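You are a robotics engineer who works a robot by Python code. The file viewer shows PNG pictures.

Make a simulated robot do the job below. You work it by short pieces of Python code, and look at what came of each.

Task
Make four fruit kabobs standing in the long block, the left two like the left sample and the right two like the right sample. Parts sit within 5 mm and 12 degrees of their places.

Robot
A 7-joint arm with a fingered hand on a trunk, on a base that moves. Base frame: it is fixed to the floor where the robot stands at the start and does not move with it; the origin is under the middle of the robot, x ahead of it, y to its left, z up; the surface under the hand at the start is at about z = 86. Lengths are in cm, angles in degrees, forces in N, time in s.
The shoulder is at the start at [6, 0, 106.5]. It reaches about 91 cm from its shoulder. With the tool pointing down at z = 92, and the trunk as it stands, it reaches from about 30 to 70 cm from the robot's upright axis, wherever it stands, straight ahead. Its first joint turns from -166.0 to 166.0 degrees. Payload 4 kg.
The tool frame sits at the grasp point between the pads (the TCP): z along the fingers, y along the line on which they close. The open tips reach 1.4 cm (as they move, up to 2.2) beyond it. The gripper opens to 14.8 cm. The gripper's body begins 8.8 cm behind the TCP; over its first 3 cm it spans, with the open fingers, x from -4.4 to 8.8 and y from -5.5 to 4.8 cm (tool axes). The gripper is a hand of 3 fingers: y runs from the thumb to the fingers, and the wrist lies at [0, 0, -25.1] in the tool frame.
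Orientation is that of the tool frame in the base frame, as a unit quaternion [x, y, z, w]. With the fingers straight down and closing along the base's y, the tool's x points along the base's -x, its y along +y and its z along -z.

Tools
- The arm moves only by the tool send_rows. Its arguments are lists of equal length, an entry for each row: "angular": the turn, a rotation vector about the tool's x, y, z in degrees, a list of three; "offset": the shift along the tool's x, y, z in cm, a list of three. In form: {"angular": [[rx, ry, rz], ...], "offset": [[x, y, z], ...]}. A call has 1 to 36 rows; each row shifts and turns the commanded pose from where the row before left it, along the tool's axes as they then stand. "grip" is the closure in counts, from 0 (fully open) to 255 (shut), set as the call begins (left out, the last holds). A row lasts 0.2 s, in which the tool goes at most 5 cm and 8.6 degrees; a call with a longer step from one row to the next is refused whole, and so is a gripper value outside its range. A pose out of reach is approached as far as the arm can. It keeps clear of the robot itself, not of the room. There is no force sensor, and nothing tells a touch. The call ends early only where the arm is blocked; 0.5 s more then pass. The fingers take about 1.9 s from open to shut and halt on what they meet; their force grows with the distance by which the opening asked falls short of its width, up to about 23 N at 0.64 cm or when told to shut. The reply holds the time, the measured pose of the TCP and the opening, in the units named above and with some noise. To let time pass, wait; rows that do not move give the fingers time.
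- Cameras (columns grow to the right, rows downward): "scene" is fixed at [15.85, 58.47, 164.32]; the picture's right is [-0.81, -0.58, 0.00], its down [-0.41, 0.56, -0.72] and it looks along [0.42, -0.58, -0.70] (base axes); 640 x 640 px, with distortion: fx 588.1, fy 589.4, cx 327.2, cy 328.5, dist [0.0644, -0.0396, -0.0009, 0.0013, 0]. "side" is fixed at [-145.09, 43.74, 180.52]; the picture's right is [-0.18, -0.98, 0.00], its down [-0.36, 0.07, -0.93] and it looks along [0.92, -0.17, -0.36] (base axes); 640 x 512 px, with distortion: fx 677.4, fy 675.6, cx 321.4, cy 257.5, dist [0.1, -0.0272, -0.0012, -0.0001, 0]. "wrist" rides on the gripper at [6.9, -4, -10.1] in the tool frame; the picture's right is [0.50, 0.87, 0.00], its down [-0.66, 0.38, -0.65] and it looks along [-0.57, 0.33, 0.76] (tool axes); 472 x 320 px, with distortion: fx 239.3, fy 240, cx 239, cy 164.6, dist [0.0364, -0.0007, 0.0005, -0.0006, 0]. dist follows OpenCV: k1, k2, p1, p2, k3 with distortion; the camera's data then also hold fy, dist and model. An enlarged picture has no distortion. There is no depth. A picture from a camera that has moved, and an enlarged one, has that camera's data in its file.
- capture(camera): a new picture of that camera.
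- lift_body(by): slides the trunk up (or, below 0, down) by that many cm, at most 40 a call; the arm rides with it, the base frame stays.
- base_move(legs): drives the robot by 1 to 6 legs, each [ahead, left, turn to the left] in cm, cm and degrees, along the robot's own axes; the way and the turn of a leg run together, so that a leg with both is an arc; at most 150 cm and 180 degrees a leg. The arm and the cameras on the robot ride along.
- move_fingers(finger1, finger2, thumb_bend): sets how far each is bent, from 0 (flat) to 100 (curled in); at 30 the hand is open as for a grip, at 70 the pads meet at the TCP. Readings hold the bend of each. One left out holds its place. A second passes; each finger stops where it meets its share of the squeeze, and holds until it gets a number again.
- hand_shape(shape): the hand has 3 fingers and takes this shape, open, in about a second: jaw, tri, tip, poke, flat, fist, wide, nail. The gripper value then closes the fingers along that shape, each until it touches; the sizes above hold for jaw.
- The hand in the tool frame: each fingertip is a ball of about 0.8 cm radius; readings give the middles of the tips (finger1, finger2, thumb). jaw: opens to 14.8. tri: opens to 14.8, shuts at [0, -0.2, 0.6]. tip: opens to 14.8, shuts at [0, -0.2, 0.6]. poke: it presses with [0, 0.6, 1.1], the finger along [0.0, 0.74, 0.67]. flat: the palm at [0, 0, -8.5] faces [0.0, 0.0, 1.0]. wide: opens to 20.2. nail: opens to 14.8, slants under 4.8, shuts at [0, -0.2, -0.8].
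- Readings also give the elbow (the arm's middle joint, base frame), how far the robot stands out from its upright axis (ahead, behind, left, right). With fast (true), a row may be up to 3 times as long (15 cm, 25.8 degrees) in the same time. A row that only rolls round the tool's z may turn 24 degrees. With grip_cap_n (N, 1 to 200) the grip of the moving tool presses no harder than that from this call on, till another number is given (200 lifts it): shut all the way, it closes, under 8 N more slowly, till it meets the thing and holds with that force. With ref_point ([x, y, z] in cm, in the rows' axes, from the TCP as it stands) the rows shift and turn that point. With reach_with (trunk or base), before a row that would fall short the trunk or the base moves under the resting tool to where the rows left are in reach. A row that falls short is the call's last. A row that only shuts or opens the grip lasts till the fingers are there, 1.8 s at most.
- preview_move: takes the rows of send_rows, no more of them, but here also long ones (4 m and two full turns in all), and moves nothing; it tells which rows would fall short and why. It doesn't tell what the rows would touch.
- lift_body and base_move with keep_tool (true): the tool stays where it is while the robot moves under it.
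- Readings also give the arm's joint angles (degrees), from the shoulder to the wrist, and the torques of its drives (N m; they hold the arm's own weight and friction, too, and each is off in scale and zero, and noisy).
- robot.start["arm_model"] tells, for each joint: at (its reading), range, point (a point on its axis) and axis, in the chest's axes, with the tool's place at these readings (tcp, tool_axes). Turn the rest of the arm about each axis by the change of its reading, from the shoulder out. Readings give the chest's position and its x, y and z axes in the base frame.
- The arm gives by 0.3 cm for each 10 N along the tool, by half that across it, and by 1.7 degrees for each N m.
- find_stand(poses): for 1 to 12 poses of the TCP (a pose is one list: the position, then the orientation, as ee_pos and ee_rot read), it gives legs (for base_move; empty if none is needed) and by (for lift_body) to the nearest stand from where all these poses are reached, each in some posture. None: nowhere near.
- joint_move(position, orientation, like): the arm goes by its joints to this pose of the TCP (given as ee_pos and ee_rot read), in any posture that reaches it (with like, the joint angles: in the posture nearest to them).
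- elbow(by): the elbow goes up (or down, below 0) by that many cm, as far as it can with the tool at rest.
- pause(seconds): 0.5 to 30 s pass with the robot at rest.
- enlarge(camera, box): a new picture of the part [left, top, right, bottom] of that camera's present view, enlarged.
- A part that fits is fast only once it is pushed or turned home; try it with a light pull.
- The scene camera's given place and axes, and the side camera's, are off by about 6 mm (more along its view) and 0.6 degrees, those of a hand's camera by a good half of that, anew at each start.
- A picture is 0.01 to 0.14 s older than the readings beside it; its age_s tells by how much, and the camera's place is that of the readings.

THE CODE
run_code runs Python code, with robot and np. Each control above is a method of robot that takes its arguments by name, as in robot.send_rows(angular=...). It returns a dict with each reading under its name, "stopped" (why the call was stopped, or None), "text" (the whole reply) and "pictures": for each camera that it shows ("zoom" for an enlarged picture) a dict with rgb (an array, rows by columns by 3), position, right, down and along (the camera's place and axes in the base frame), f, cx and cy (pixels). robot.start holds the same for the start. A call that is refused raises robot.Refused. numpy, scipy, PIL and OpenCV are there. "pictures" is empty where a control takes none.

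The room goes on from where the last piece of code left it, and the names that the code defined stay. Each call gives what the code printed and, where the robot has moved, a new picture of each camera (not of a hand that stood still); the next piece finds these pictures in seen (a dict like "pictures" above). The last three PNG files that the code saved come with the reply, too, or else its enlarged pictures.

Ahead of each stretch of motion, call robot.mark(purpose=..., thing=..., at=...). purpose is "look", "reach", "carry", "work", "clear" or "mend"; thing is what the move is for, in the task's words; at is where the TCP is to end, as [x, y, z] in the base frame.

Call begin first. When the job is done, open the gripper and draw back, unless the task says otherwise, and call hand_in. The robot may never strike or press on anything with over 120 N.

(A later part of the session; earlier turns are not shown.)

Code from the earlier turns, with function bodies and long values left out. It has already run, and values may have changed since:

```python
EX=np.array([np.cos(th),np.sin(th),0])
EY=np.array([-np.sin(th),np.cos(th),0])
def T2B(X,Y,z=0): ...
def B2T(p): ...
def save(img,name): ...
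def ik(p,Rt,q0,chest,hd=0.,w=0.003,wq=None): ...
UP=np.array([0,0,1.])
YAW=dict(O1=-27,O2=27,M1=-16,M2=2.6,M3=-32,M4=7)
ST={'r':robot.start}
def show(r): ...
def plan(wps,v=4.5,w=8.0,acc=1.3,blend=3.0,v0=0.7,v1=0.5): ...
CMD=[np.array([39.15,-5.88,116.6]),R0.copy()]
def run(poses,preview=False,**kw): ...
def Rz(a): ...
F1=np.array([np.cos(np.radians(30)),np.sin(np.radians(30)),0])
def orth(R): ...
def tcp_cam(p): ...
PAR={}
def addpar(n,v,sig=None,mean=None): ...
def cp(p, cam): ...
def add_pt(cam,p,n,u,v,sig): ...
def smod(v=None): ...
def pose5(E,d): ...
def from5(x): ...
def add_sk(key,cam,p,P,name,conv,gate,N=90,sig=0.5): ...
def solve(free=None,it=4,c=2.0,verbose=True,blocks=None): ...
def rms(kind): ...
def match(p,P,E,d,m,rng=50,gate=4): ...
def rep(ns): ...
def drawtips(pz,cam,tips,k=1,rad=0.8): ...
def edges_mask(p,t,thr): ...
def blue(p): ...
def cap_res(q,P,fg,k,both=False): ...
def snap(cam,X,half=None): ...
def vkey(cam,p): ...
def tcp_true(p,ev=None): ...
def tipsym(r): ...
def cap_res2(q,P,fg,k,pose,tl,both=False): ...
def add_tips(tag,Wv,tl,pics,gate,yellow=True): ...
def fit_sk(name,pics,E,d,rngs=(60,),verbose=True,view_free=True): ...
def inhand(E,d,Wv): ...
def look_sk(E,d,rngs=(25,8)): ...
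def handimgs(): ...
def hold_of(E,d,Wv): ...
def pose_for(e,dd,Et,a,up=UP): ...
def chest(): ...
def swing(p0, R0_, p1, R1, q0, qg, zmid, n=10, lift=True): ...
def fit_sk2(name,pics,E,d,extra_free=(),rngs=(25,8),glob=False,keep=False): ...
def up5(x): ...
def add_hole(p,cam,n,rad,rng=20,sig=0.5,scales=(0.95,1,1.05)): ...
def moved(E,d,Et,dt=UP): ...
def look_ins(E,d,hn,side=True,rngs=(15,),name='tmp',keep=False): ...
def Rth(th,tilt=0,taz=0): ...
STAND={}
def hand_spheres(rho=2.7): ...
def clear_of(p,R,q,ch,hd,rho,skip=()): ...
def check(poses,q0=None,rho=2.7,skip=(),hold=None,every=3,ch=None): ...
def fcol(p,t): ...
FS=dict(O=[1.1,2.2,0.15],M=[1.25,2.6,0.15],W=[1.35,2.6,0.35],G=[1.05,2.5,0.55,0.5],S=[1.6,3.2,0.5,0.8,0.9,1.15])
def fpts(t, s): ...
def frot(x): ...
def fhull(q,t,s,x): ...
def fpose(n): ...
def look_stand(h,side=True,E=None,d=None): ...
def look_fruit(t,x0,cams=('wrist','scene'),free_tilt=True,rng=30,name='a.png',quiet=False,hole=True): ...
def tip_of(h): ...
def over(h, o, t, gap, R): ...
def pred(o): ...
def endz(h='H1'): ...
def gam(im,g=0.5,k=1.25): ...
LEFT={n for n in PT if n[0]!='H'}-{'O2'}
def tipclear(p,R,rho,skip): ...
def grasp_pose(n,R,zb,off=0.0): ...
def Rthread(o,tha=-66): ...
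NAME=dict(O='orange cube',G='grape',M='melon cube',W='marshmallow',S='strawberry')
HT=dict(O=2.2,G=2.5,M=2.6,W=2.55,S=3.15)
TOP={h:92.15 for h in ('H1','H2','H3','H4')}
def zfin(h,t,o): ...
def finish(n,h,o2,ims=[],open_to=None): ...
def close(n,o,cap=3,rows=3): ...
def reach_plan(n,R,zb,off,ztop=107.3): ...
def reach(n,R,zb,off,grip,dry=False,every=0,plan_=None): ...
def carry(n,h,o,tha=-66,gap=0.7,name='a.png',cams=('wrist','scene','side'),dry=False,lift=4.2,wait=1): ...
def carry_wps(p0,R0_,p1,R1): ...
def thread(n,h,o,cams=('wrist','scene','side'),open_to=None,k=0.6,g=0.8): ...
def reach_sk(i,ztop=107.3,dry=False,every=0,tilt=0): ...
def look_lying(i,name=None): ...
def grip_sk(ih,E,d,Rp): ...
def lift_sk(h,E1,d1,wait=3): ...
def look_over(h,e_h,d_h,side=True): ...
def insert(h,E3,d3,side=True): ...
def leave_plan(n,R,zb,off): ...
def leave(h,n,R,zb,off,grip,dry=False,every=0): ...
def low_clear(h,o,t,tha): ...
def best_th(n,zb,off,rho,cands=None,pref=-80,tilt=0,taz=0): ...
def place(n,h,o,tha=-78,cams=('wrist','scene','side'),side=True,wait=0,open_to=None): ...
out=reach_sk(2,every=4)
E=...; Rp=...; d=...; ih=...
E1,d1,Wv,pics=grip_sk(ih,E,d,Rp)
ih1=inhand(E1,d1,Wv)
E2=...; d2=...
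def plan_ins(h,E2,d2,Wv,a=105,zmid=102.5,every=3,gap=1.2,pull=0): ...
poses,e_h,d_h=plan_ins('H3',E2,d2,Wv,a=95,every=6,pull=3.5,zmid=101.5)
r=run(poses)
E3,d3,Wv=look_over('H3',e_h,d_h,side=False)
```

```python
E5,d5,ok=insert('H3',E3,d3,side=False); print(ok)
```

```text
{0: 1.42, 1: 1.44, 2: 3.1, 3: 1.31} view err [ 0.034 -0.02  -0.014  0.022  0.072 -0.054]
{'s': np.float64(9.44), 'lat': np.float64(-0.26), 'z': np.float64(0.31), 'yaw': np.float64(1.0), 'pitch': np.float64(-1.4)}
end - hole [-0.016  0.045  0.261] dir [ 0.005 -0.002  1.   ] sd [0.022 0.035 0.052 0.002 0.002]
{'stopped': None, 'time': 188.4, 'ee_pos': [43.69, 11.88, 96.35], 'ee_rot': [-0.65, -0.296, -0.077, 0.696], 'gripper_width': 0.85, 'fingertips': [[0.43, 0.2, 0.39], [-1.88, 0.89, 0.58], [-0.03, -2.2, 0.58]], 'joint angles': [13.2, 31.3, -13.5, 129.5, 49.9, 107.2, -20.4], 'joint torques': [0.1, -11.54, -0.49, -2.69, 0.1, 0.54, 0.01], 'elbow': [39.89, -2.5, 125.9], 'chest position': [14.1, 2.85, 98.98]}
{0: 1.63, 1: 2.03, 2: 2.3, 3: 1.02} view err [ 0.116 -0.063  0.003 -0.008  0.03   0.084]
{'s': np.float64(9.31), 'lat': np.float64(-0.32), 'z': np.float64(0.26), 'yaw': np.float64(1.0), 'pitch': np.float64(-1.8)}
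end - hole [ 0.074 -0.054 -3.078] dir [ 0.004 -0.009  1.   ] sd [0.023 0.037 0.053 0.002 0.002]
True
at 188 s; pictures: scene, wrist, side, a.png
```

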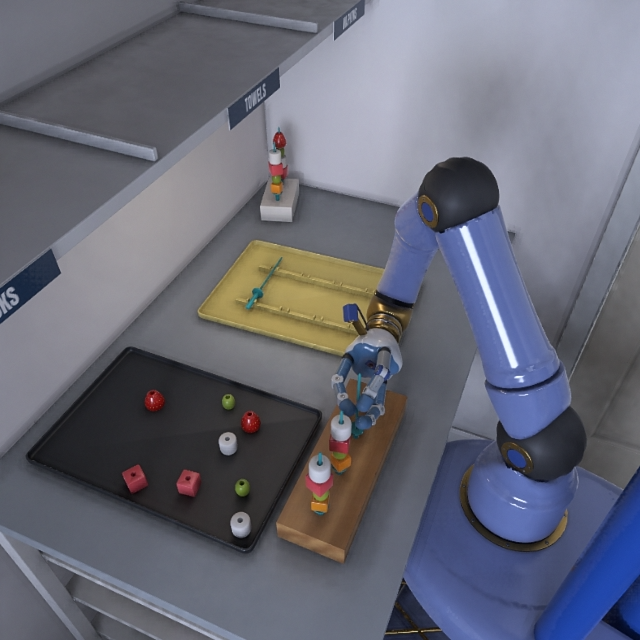

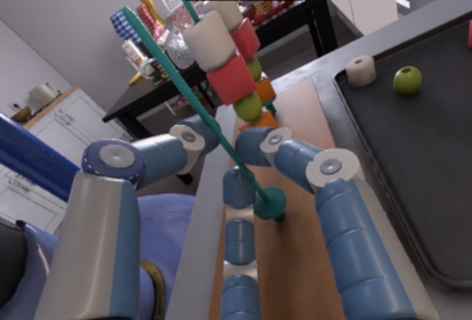

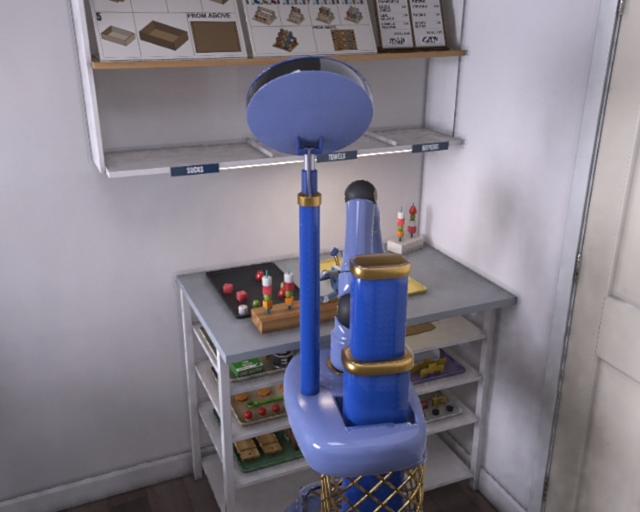

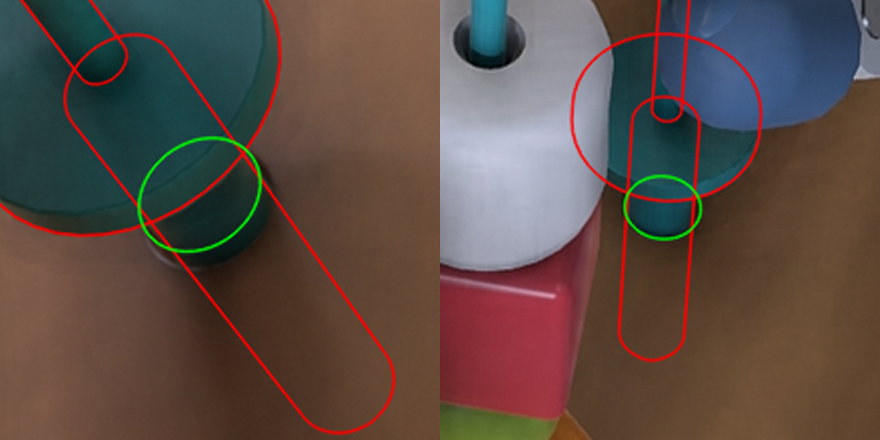

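```python
a=best_th('M3',87.8,0.23,2.85,cands=[YAW['M3']-90,YAW['M3']-45,YAW['M3']])
leave('H3','M3',Rth(YAW['M3']-45),87.85,0.25,184,dry=True,every=2)
```

```text
[(np.float64(0.39), np.float64(-77.56459381803785), 0.4), (np.float64(-0.35), np.float64(-122.56459381803785), -0.18), (np.float64(-0.62), np.float64(-32.56459381803786), -0.43)]
tips clear [(0.6, 'floor'), (0.39, 'left'), (0.6, 'floor')]
0 [44.9  1.2 97.4] skewers 0.3 block 1.5 shelf 24.7 low 91.6  [ 14.  30. -14. 130.  49. 108. -20.] 0.0
2 [45.4 -2.3 99.1] skewers 2.8 block 3.2 shelf 24.7 low 93.3  [ 17.  29. -14. 123.  45. 113. -18.] 0.0
4 [46.5 -1.8 99.9] skewers 2.2 block 4.2 shelf 21.6 low 94.3  [ 11.  26. -13. 116.  42. 112. -21.] 0.0
6 [ 47.8  -1.3 100.3] skewers 2.0 block 5.1 shelf 17.5 low 95.2  [  5.  24. -13. 110.  37. 112. -27.] 0.0
8 [ 49.2  -0.9 100.6] skewers 2.3 block 6.0 shelf 13.2 low 96.1  [ -1.  23. -13. 103.  33. 111. -33.] 0.0
10 [ 50.8  -0.3 100.6] skewers 3.1 block 7.2 shelf 9.3 low 96.5  [ -6.  23. -13.  98.  28. 109. -41.] 0.0
12 [ 52.5   0.6 100.4] skewers 4.4 block 8.3 shelf 6.2 low 96.9  [-12.  22. -13.  94.  24. 106. -48.] 0.0
14 [ 54.4   1.8 100.1] skewers 6.2 block 9.3 shelf 4.0 low 97.0  [-18.  21. -13.  92.  20. 101. -56.] 0.0
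16 [56.4  3.4 99.5] skewers 7.3 block 9.5 shelf 2.6 low 96.8  [-23.  20. -13.  90.  16.  96. -65.] 0.0
18 [58.4  5.4 98.8] skewers 7.9 block 10.4 shelf 2.1 low 96.5  [-29.  19. -13.  91.  12.  89. -72.] 0.0
20 [60.3  8.  97.9] skewers 8.7 block 10.5 shelf 2.6 low 96.0  [-35.  18. -13.  92.   8.  80. -80.] 0.0
22 [62.1 10.9 96.7] skewers 9.6 block 10.5 shelf 4.3 low 95.2  [-40.  17. -13.  95.   5.  70. -87.] 0.0
24 [68.4 16.2 94.6] skewers 11.8 block 14.7 shelf 4.4 low 93.1  [-43.  30. -13.  79.   7.  72. -87.] 0.0
26 [72.9 19.7 91.2] skewers 8.2 block 14.8 shelf 6.9 low 89.7  [-43.  42. -13.  66.   9.  74. -86.] 0.0
28 [72.9 19.7 88.4] skewers 7.6 block 14.7 shelf 9.0 low 86.9  [-43.  43. -13.  68.  10.  70. -86.] 0.0
n 29 min clear: skewers 0.3 block 1.5 shelf 2.1 low 86.9 ik err 0.00
[-43.  43. -13.  68.  10.  70. -86.]
every row is in reach
fingertips at the last pose, as now bent (base frame): [[66.0, 35.8, 88.0], [67.9, 37.5, 87.8], [67.5, 34.0, 87.8]]
at 188 s; pictures: scene, wrist, side
```

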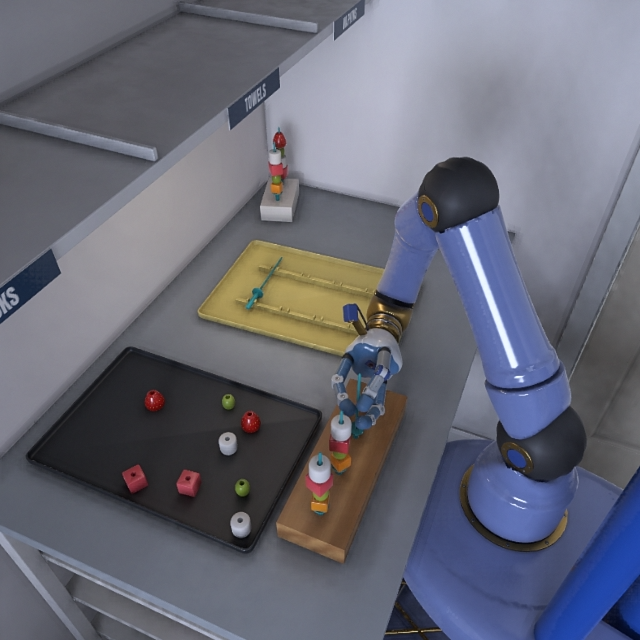

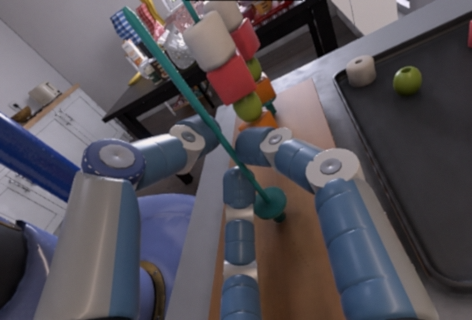

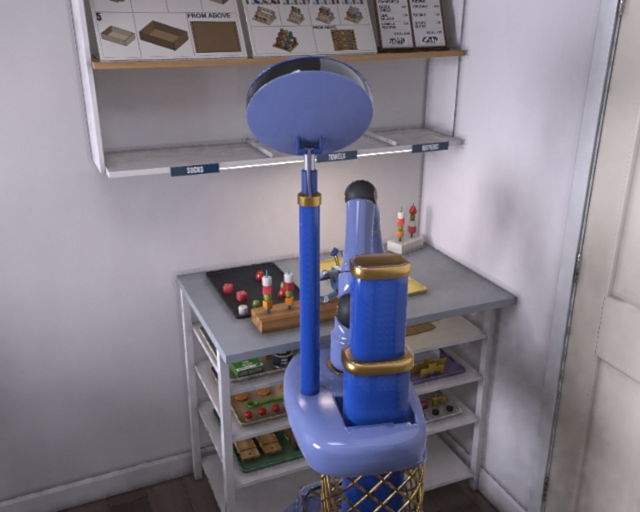

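```python
def leave_plan(n,R,zb,off,Xm=59.0,zm=95.3,zmid=98.8):
    pA,RA=CMD[0].copy(),CMD[1].copy(); pg=grasp_pose(n,R,zb,off); b=B2T(pg)
    pB=pA-RA@F1*0.4+UP*0.9; pC=pB-RA[:,2]*4+UP*1.0; a=B2T(pC)
    m=T2B(Xm,a[1]+(b[1]-a[1])*(Xm-a[0])/(b[0]-a[0]),zm)
    ch,hd=chest(); qg,_=ik(m,R,np.array([-15,15,0,100,0,60,-100.]),ch,hd,wq=np.array([.1,.1,3,.1,.1,.1,.1]))
    W_,qa,qb,e=swing(pC,RA,m,R,ST['r']['joint angles'],qg,zmid)
    W_=[(p-EY*3.8*np.sin(np.pi*(i+1)/10),R_) for i,(p,R_) in enumerate(W_)]
    u=(pg-m)*[1,1,0]; u/=max(np.linalg.norm(u),1e-6)
    W=[(pA+UP*0.35,RA),(pB,RA),(pC,RA)]+W_+[(m,R),(pg-u*1.5+UP*5.2,R),(pg+UP*4,R),(pg,R)]
    return pg,plan(W,blend=1.5,v0=0.3,v1=0.3,acc=1.1)
RM=Rth(YAW['M3']-45); pg,poses=leave_plan('M3',RM,87.85,0.25)
ch,hd=chest(); q=np.array(ST['r']['joint angles']); M=[]
for p,R in poses[2:]:
    q,e=ik(p,R,q,ch,hd,wq=np.array([.1,.1,3,.1,.1,.1,.1])); M.append(clear_of(p,R,q,ch,hd,2.9))
M=np.array(M).min(0); print(M)
if M[0]>2 and M[1]>2 and M[2]>3: o=leave('H3','M3',RM,87.85,0.25,184)
```

```text
[ 2.86   2.647  4.935 86.93 ]
tips clear [(0.6, 'floor'), (0.39, 'left'), (0.6, 'floor')]
n 30 min clear: skewers 0.3 block 1.4 shelf 4.9 low 86.9 ik err 0.00
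[-43.  43. -13.  68.  10.  70. -86.]
{'stopped': None, 'time': 196.0, 'ee_pos': [66.47, 35.94, 88.51], 'ee_rot': [-0.221, 0.975, -0.002, -0.001], 'gripper_width': 4.02, 'fingertips': [[2.49, 1.36, 0.51], [-2.51, 1.39, 0.63], [0.01, -2.82, 0.58]], 'joint angles': [-24.5, 43.6, 19.5, 68.0, -14.3, 70.6, -71.7], 'joint torques': [-0.21, -17.37, 1.6, -6.83, -0.08, -0.03, -0.02], 'elbow': [42.89, 14.43, 121.09], 'chest position': [14.1, 2.87, 98.94]}
M top [66.341 36.085 88.958] tilt [0. 0.] yaw -32.7 in hand [-0.067  0.274 -0.403] [-0.002 -0.004 -1.   ] {(0, 'h'): 0.44, (1, 'h'): 0.13, (0,): 0.42, (1,): 0.92} sd [0.036 0.016 0.053] [0.1 0.1]
true-target [-0.047 -0.046  0.126] fruit-known [ 0.001  0.005 -0.017]
at 196 s; pictures: scene, wrist, side, b.png
```

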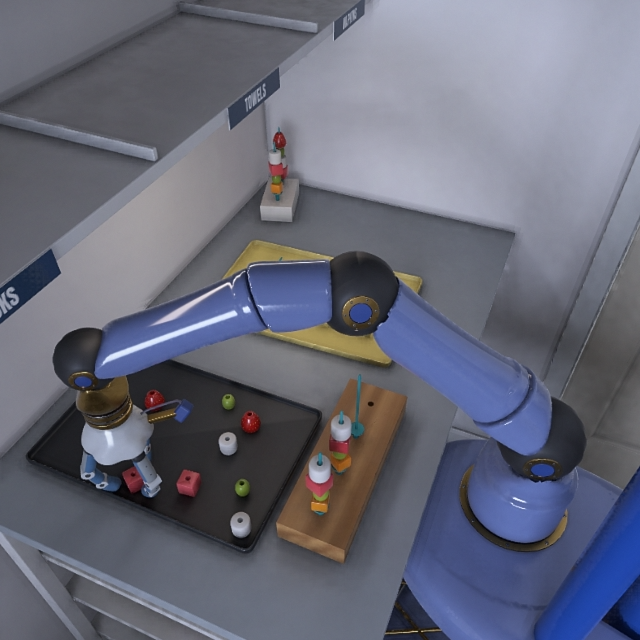

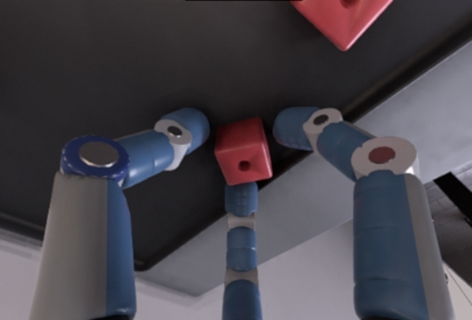

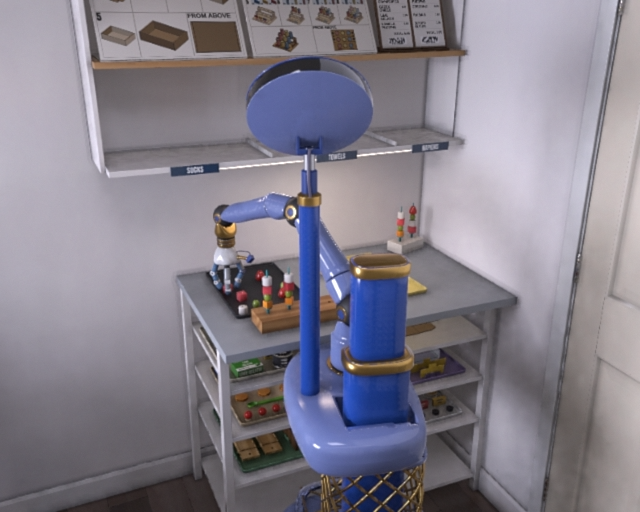

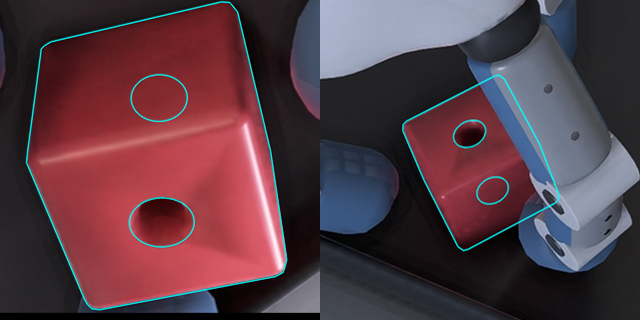

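```python
o=close('M3',o); ims=look_stand('H3',side=False); save(ims[0],'b.png')
```

```text
{'stopped': None, 'time': 197.6, 'ee_pos': [66.52, 35.95, 88.41], 'ee_rot': [-0.221, 0.975, -0.002, -0.001], 'gripper_width': 2.88, 'fingertips': [[1.97, 1.08, 0.55], [-1.93, 1.12, 0.62], [0.0, -2.11, 0.6]], 'joint angles': [-24.5, 43.7, 19.5, 68.0, -14.4, 70.5, -71.7], 'joint torques': [0.04, -17.9, 1.72, -6.49, -0.01, -0.02, -0.01], 'elbow': [42.88, 14.63, 120.95], 'chest position': [14.1, 2.87, 98.95]}
M top [66.293 36.216 88.923] tilt [-0.2  0.3] yaw -32.7 in hand [-0.041  0.434 -0.516] [-0.008 -0.002 -1.   ] {(0, 'h'): 0.34, (1, 'h'): 0.21, (0,): 0.48, (1,): 0.81} sd [0.038 0.019 0.053] [0.4 0.4]
H3 end-hole [ 0.007  0.015 -2.964] dir [-0.003  0.004  1.   ] tip-hole [-0.041  0.082 14.193] {0: 0.55} [0.018 0.026 0.036 0.002 0.002]
at 198 s; pictures: scene, wrist, side, a.png, b.png
```

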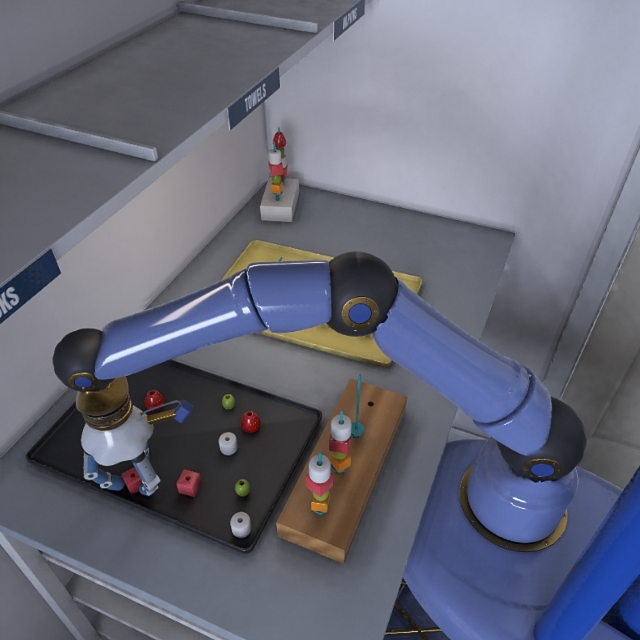

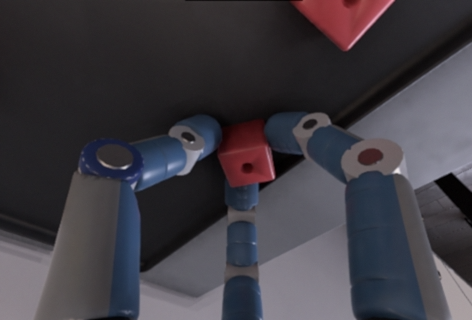

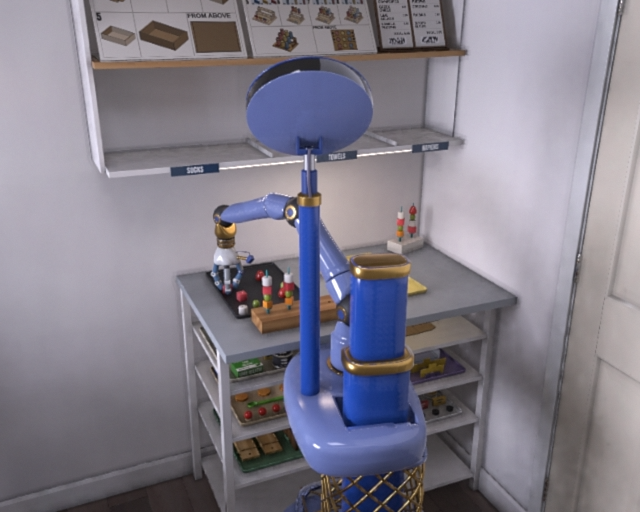

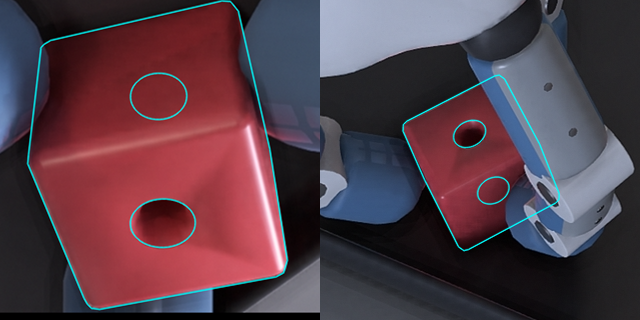

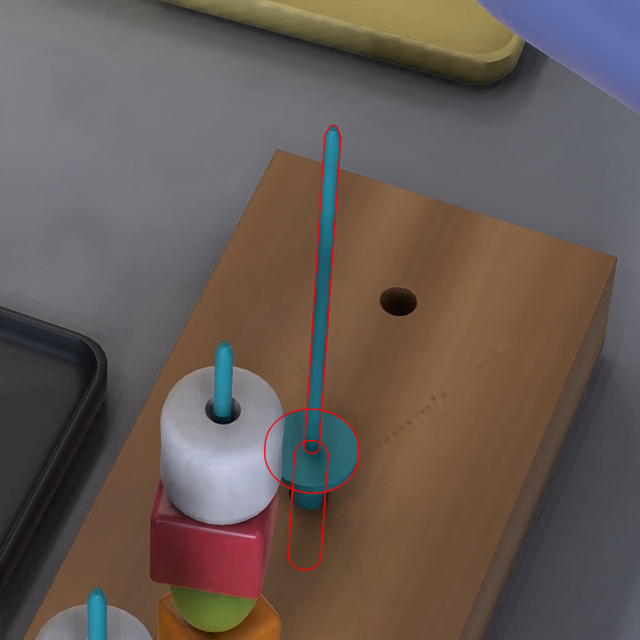

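```python
def minclear(poses,rho,skip=()):
    ch,hd=chest(); q=np.array(ST['r']['joint angles']); M=[]
    for p,R in poses:
        q,e=ik(p,R,q,ch,hd,wq=np.array([.1,.1,3,.1,.1,.1,.1])); M.append(clear_of(p,R,q,ch,hd,rho,skip))
    return np.array(M).min(0)
def carry(n,h,o,tha=-78,gap=0.7,name='a.png',cams=('wrist','scene','side'),dry=False,lift=4.2,wait=1):
    t=n[0]; R1=Rthread(o,tha); p1=over(h,o,t,gap,R1); p0=CMD[0]+UP*lift
    wps=[(CMD[0],CMD[1]),(p0,CMD[1])]+carry_wps(p0,CMD[1],p1,R1)
    poses=[(CMD[0],CMD[1])]*wait+plan(wps,blend=2.0,v0=0.4,v1=0.3); M=minclear(poses,2.2,(h,)); print('clear: kabobs, block, shelf, low',M)
    tx=run(poses,preview=True)['text']
    if dry or not tx.startswith('every row') or M[0]<1.3 or M[1]<1 or M[2]<3: check(poses,rho=2.2,every=1); print(tx); return
    robot.mark(purpose='carry',thing=NAME[t],at=[float(p1[0]),float(p1[1]),float(zfin(h,t,o))])
    r=run(poses); show(r); LEFT.discard(n)
    o1=look_fruit(t,pred(o),cams=cams,name=name); bot=o1['x'][:3]-frot(o1['x'])[:,2]*FS[t][1]; print('moved in hand',o1['top']-o['top'],'bottom - tip',bot-tip_of(h)); return o1
o,ok=place('M3','H3',o,cams=('wrist','scene'),side=False,wait=1); print(ok); STAND['H3']=1.85
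```

```text
H3 end-hole [ 0.008  0.015 -2.964] dir [-0.003  0.004  1.   ] tip-hole [-0.041  0.081 14.193] {0: 0.61} [0.018 0.026 0.036 0.002 0.002]
low clear ([np.float64(2.68), np.float64(2.22), np.float64(2.18)], array([-15., -17.,   5., 132.,   2.,  64., -96.]), np.float64(0.0))
clear: kabobs, block, shelf, low [ 3.851 10.312  4.693 86.829]
{'stopped': None, 'time': 201.0, 'ee_pos': [43.46, 11.74, 107.24], 'ee_rot': [-0.219, 0.976, 0.0, 0.004], 'gripper_width': 2.9, 'fingertips': [[1.96, 1.05, 0.59], [-1.97, 1.07, 0.59], [0.01, -2.16, 0.56]], 'joint angles': [-4.3, -20.0, 11.8, 115.1, 4.0, 84.0, -100.1], 'joint torques': [-0.09, -2.17, -0.28, -7.04, -0.05, 0.02, 0.04], 'elbow': [11.89, 2.8, 131.91], 'chest position': [14.09, 2.86, 98.95]}
M top [ 43.157  12.078 107.738] tilt [ 0.9 -1.3] yaw -31.8 in hand [ 0.018  0.355 -0.542] [ 0.018 -0.006 -1.   ] {(0, 'h'): 0.7, (1, 'h'): 0.19, (0,): 0.59, (1,): 0.9} sd [0.024 0.038 0.045] [0.4 0.4]
moved in hand [ 0.059 -0.079 -0.026] bottom - tip [ 0.004 -0.122  0.825]
after 3 cm: slip 0.11 tilt 1.2 top-tip [0.135 0.143] in hand [-0.067  0.381 -0.478] true-cmd [ 0.063  0.06  -0.032] stopped None
{'stopped': None, 'time': 205.5, 'ee_pos': [43.44, 11.85, 96.57], 'ee_rot': [-0.221, 0.975, -0.003, -0.002], 'gripper_width': 4.2, 'fingertips': [[2.59, 1.41, 0.52], [-2.65, 1.55, 0.63], [-0.01, -3.03, 0.63]], 'joint angles': [-5.5, -16.0, 13.3, 131.2, 3.7, 64.7, -98.6], 'joint torques': [0.13, -3.25, -0.41, -6.67, -0.03, -0.03, -0.01], 'elbow': [13.9, 3.1, 132.28], 'chest position': [14.09, 2.86, 98.95]}
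rests with its top at 94.78 (expected 94.75) off axis [ 0.015 -0.018] tilt [-0.115  0.144]
True
at 206 s; pictures: scene, wrist, side, b.png, a.png
```

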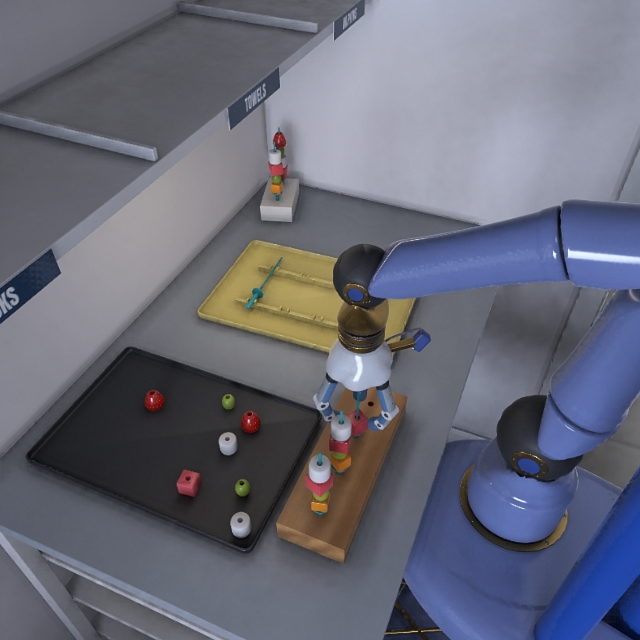

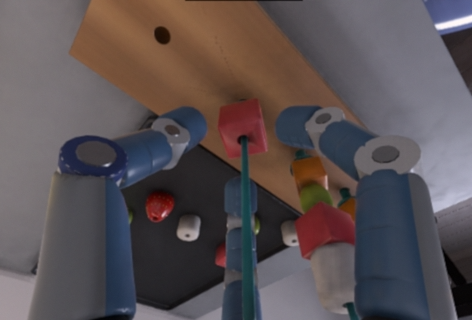

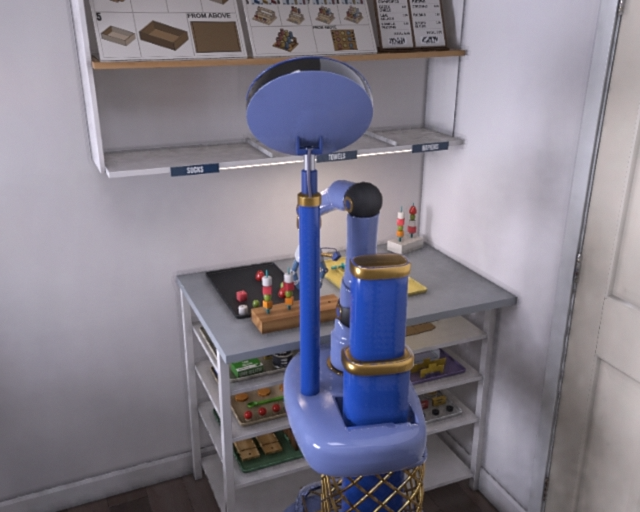

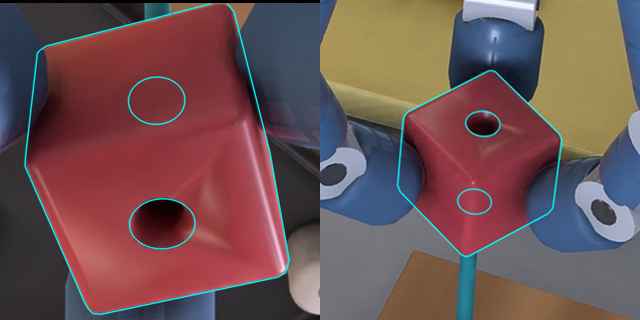

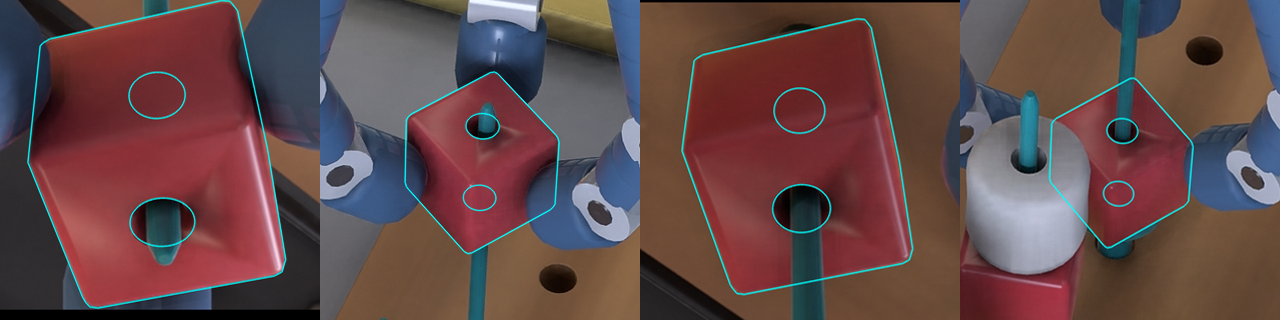

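```python
def reach(n,R,zb,off,grip,dry=False,every=0,plan_=None):
    t=n[0]; pg,poses=plan_ or reach_plan(n,R,zb,off); rho=0.8+7.4*(1-grip/255)+0.05
    k=int(np.argmax([p[2] for p,_ in poses])); M=minclear(poses[k:],rho); print('tips clear',tipclear(pg,R,rho,n),'clear: kabobs, block, shelf, low',M)
    tx=run(poses,preview=True)['text']
    if dry or not tx.startswith('every row') or M[0]<1.3 or M[1]<0.6 or M[2]<3: check(poses,rho=rho,every=1); print(tx); return
    robot.mark(purpose='reach',thing=NAME[t],at=pg.tolist())
    r=run(poses,grip=grip); show(r)
    o=look_fruit(t,fpose(n),free_tilt=False,name='b.png'); print('true-target',o['tcp'][0]-pg,'fruit-known',o['x'][:3]-PAR[n]); o['pg']=pg; o['off']=off
    return o
HT['W']=2.6
a=best_th('W3',87.75,0.15,2.85); o=reach('W3',Rth(a),87.75,0.15,184)
if o: o=close('W3',o)
```

```text
[(0.54, -65, 0.6), (0.52, -60, 0.6), (0.5, -55, 0.6)]
tips clear [(0.5, 'floor'), (0.5, 'floor'), (0.5, 'floor')] clear: kabobs, block, shelf, low [ 2.604  7.577  5.073 86.83 ]
{'stopped': None, 'time': 208.6, 'ee_pos': [59.6, 23.4, 88.2], 'ee_rot': [-0.327, 0.945, -0.001, 0.0], 'gripper_width': 4.04, 'fingertips': [[2.47, 1.38, 0.6], [-2.52, 1.43, 0.63], [0.01, -2.9, 0.6]], 'joint angles': [-13.0, 22.9, 17.9, 102.8, -8.3, 55.6, -93.7], 'joint torques': [0.27, -13.16, 1.13, -5.91, -0.05, -0.12, -0.02], 'elbow': [35.53, 7.73, 128.69], 'chest position': [14.1, 2.86, 98.95]}
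W top [59.46  23.531 88.993] tilt [0. 0.] yaw -0.0 in hand [ 0.06   0.112 -0.723] [-0. -0. -1.] {(0, 'h'): 0.65, (1, 'h'): 0.21, (0,): 0.83, (1,): 0.71} sd [0.031 0.024 0.053] [0.1 0.1]
true-target [ 0.017  0.08  -0.061] fruit-known [-0.007  0.013  0.019]
{'stopped': None, 'time': 210.1, 'ee_pos': [59.59, 23.39, 88.21], 'ee_rot': [-0.327, 0.945, -0.001, 0.0], 'gripper_width': 2.17, 'fingertips': [[1.98, 1.1, 0.46], [-1.76, 1.02, 0.61], [0.01, -1.73, 0.63]], 'joint angles': [-13.0, 22.9, 17.9, 102.8, -8.3, 55.6, -93.7], 'joint torques': [0.01, -12.92, 1.01, -6.42, -0.05, -0.04, -0.01], 'elbow': [35.47, 7.41, 128.27], 'chest position': [14.1, 2.86, 98.95]}
W top [59.367 23.53  89.019] tilt [0.6 0.4] yaw -0.0 in hand [ 0.107  0.174 -0.75 ] [ 0.    -0.013 -1.   ] {(0, 'h'): 0.43, (1, 'h'): 0.48, (0,): 0.82, (1,): 0.88} sd [0.033 0.028 0.054] [0.6 0.7]
at 210 s; pictures: scene, wrist, side, b.png, a.png
```

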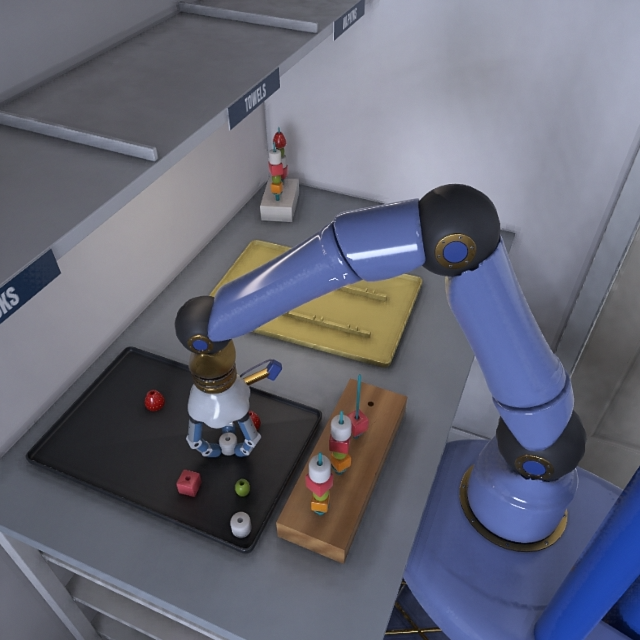

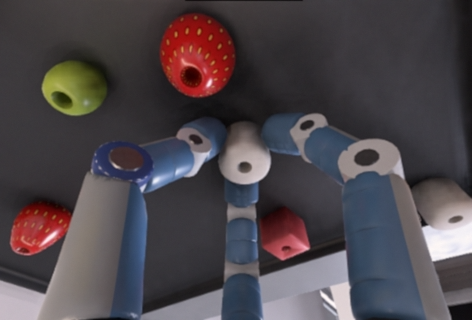

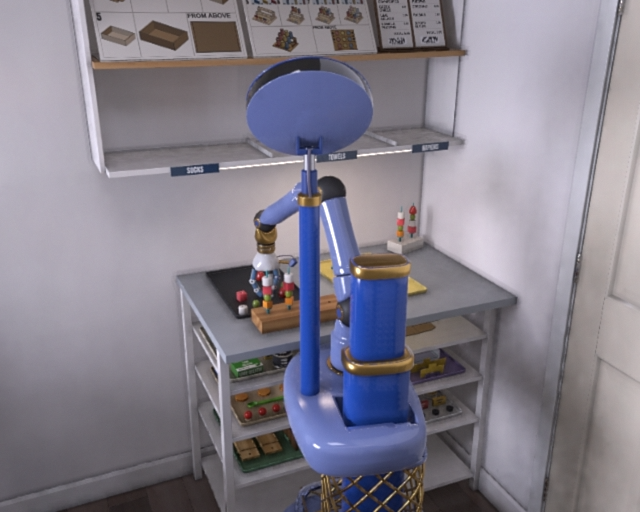

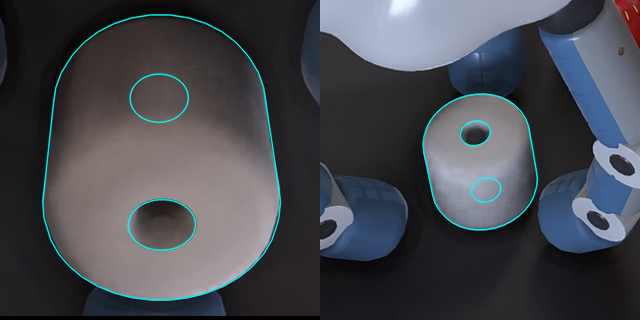

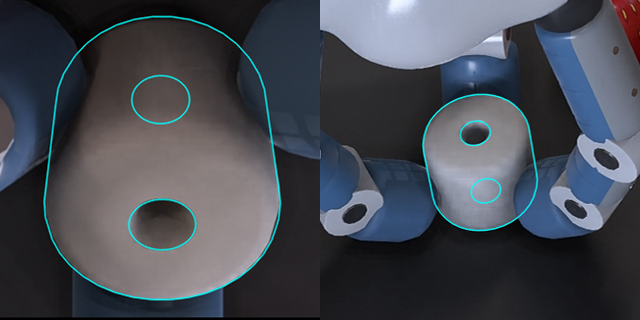

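```python
o,ok=place('W3','H3',o,cams=('wrist','scene'),side=False)
print(ok,TOP)
```

```text
H3 end-hole [ 0.001  0.023 -2.968] dir [-0.001  0.002  1.   ] tip-hole [-0.024  0.065 14.189] {0: 0.67} [0.02  0.032 0.037 0.002 0.003]
low clear ([np.float64(2.49), np.float64(2.12), np.float64(2.03)], array([-16., -16.,   5., 131.,   1.,  65., -94.]), np.float64(0.0))
clear: kabobs, block, shelf, low [ 4.672  8.072  5.366 87.8  ]
{'stopped': None, 'time': 212.8, 'ee_pos': [43.32, 12.21, 106.86], 'ee_rot': [-0.219, 0.976, -0.006, 0.001], 'gripper_width': 2.17, 'fingertips': [[1.98, 1.1, 0.46], [-1.57, 1.02, 0.66], [0.01, -1.73, 0.63]], 'joint angles': [-6.1, -19.6, 11.7, 115.5, 3.3, 83.7, -98.4], 'joint torques': [-0.04, -2.94, -0.38, -7.3, -0.12, 0.03, 0.02], 'elbow': [12.11, 2.81, 131.85], 'chest position': [14.08, 2.86, 98.95]}
W top [ 43.077  12.244 107.534] tilt [-0.3  0.3] yaw -13.0 in hand [ 0.107  0.167 -0.757] [-0.006 -0.006 -1.   ] {(0, 'h'): 0.09, (1, 'h'): 0.28, (0,): 0.97, (1,): 1.49} sd [0.024 0.039 0.046] [0.7 0.6]
moved in hand [ 0.    -0.007 -0.007] bottom - tip [-0.165  0.006  0.681]
after 3 cm: slip 0.07 tilt 1.5 top-tip [0.037 0.171] in hand [ 0.088  0.23  -0.755] true-cmd [-0.08   0.129  0.035] stopped None
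{'stopped': None, 'time': 217.5, 'ee_pos': [43.47, 12.11, 96.54], 'ee_rot': [-0.219, 0.976, -0.004, 0.004], 'gripper_width': 4.05, 'fingertips': [[2.5, 1.34, 0.55], [-2.52, 1.48, 0.58], [0.04, -2.78, 0.57]], 'joint angles': [-7.0, -16.3, 12.1, 131.4, 3.2, 64.1, -98.0], 'joint torques': [-0.01, -3.2, -0.3, -6.42, -0.05, -0.03, 0.0], 'elbow': [14.01, 2.87, 132.49], 'chest position': [14.09, 2.86, 98.95]}
rests with its top at 97.30 (expected 97.35) off axis [ 0.118 -0.041] tilt [1.898 0.188]
True {'H1': 101.89999999999999, 'H2': 101.92999999999999, 'H3': 97.35, 'H4': 92.15}
at 218 s; pictures: scene, wrist, side, b.png, a.png
```

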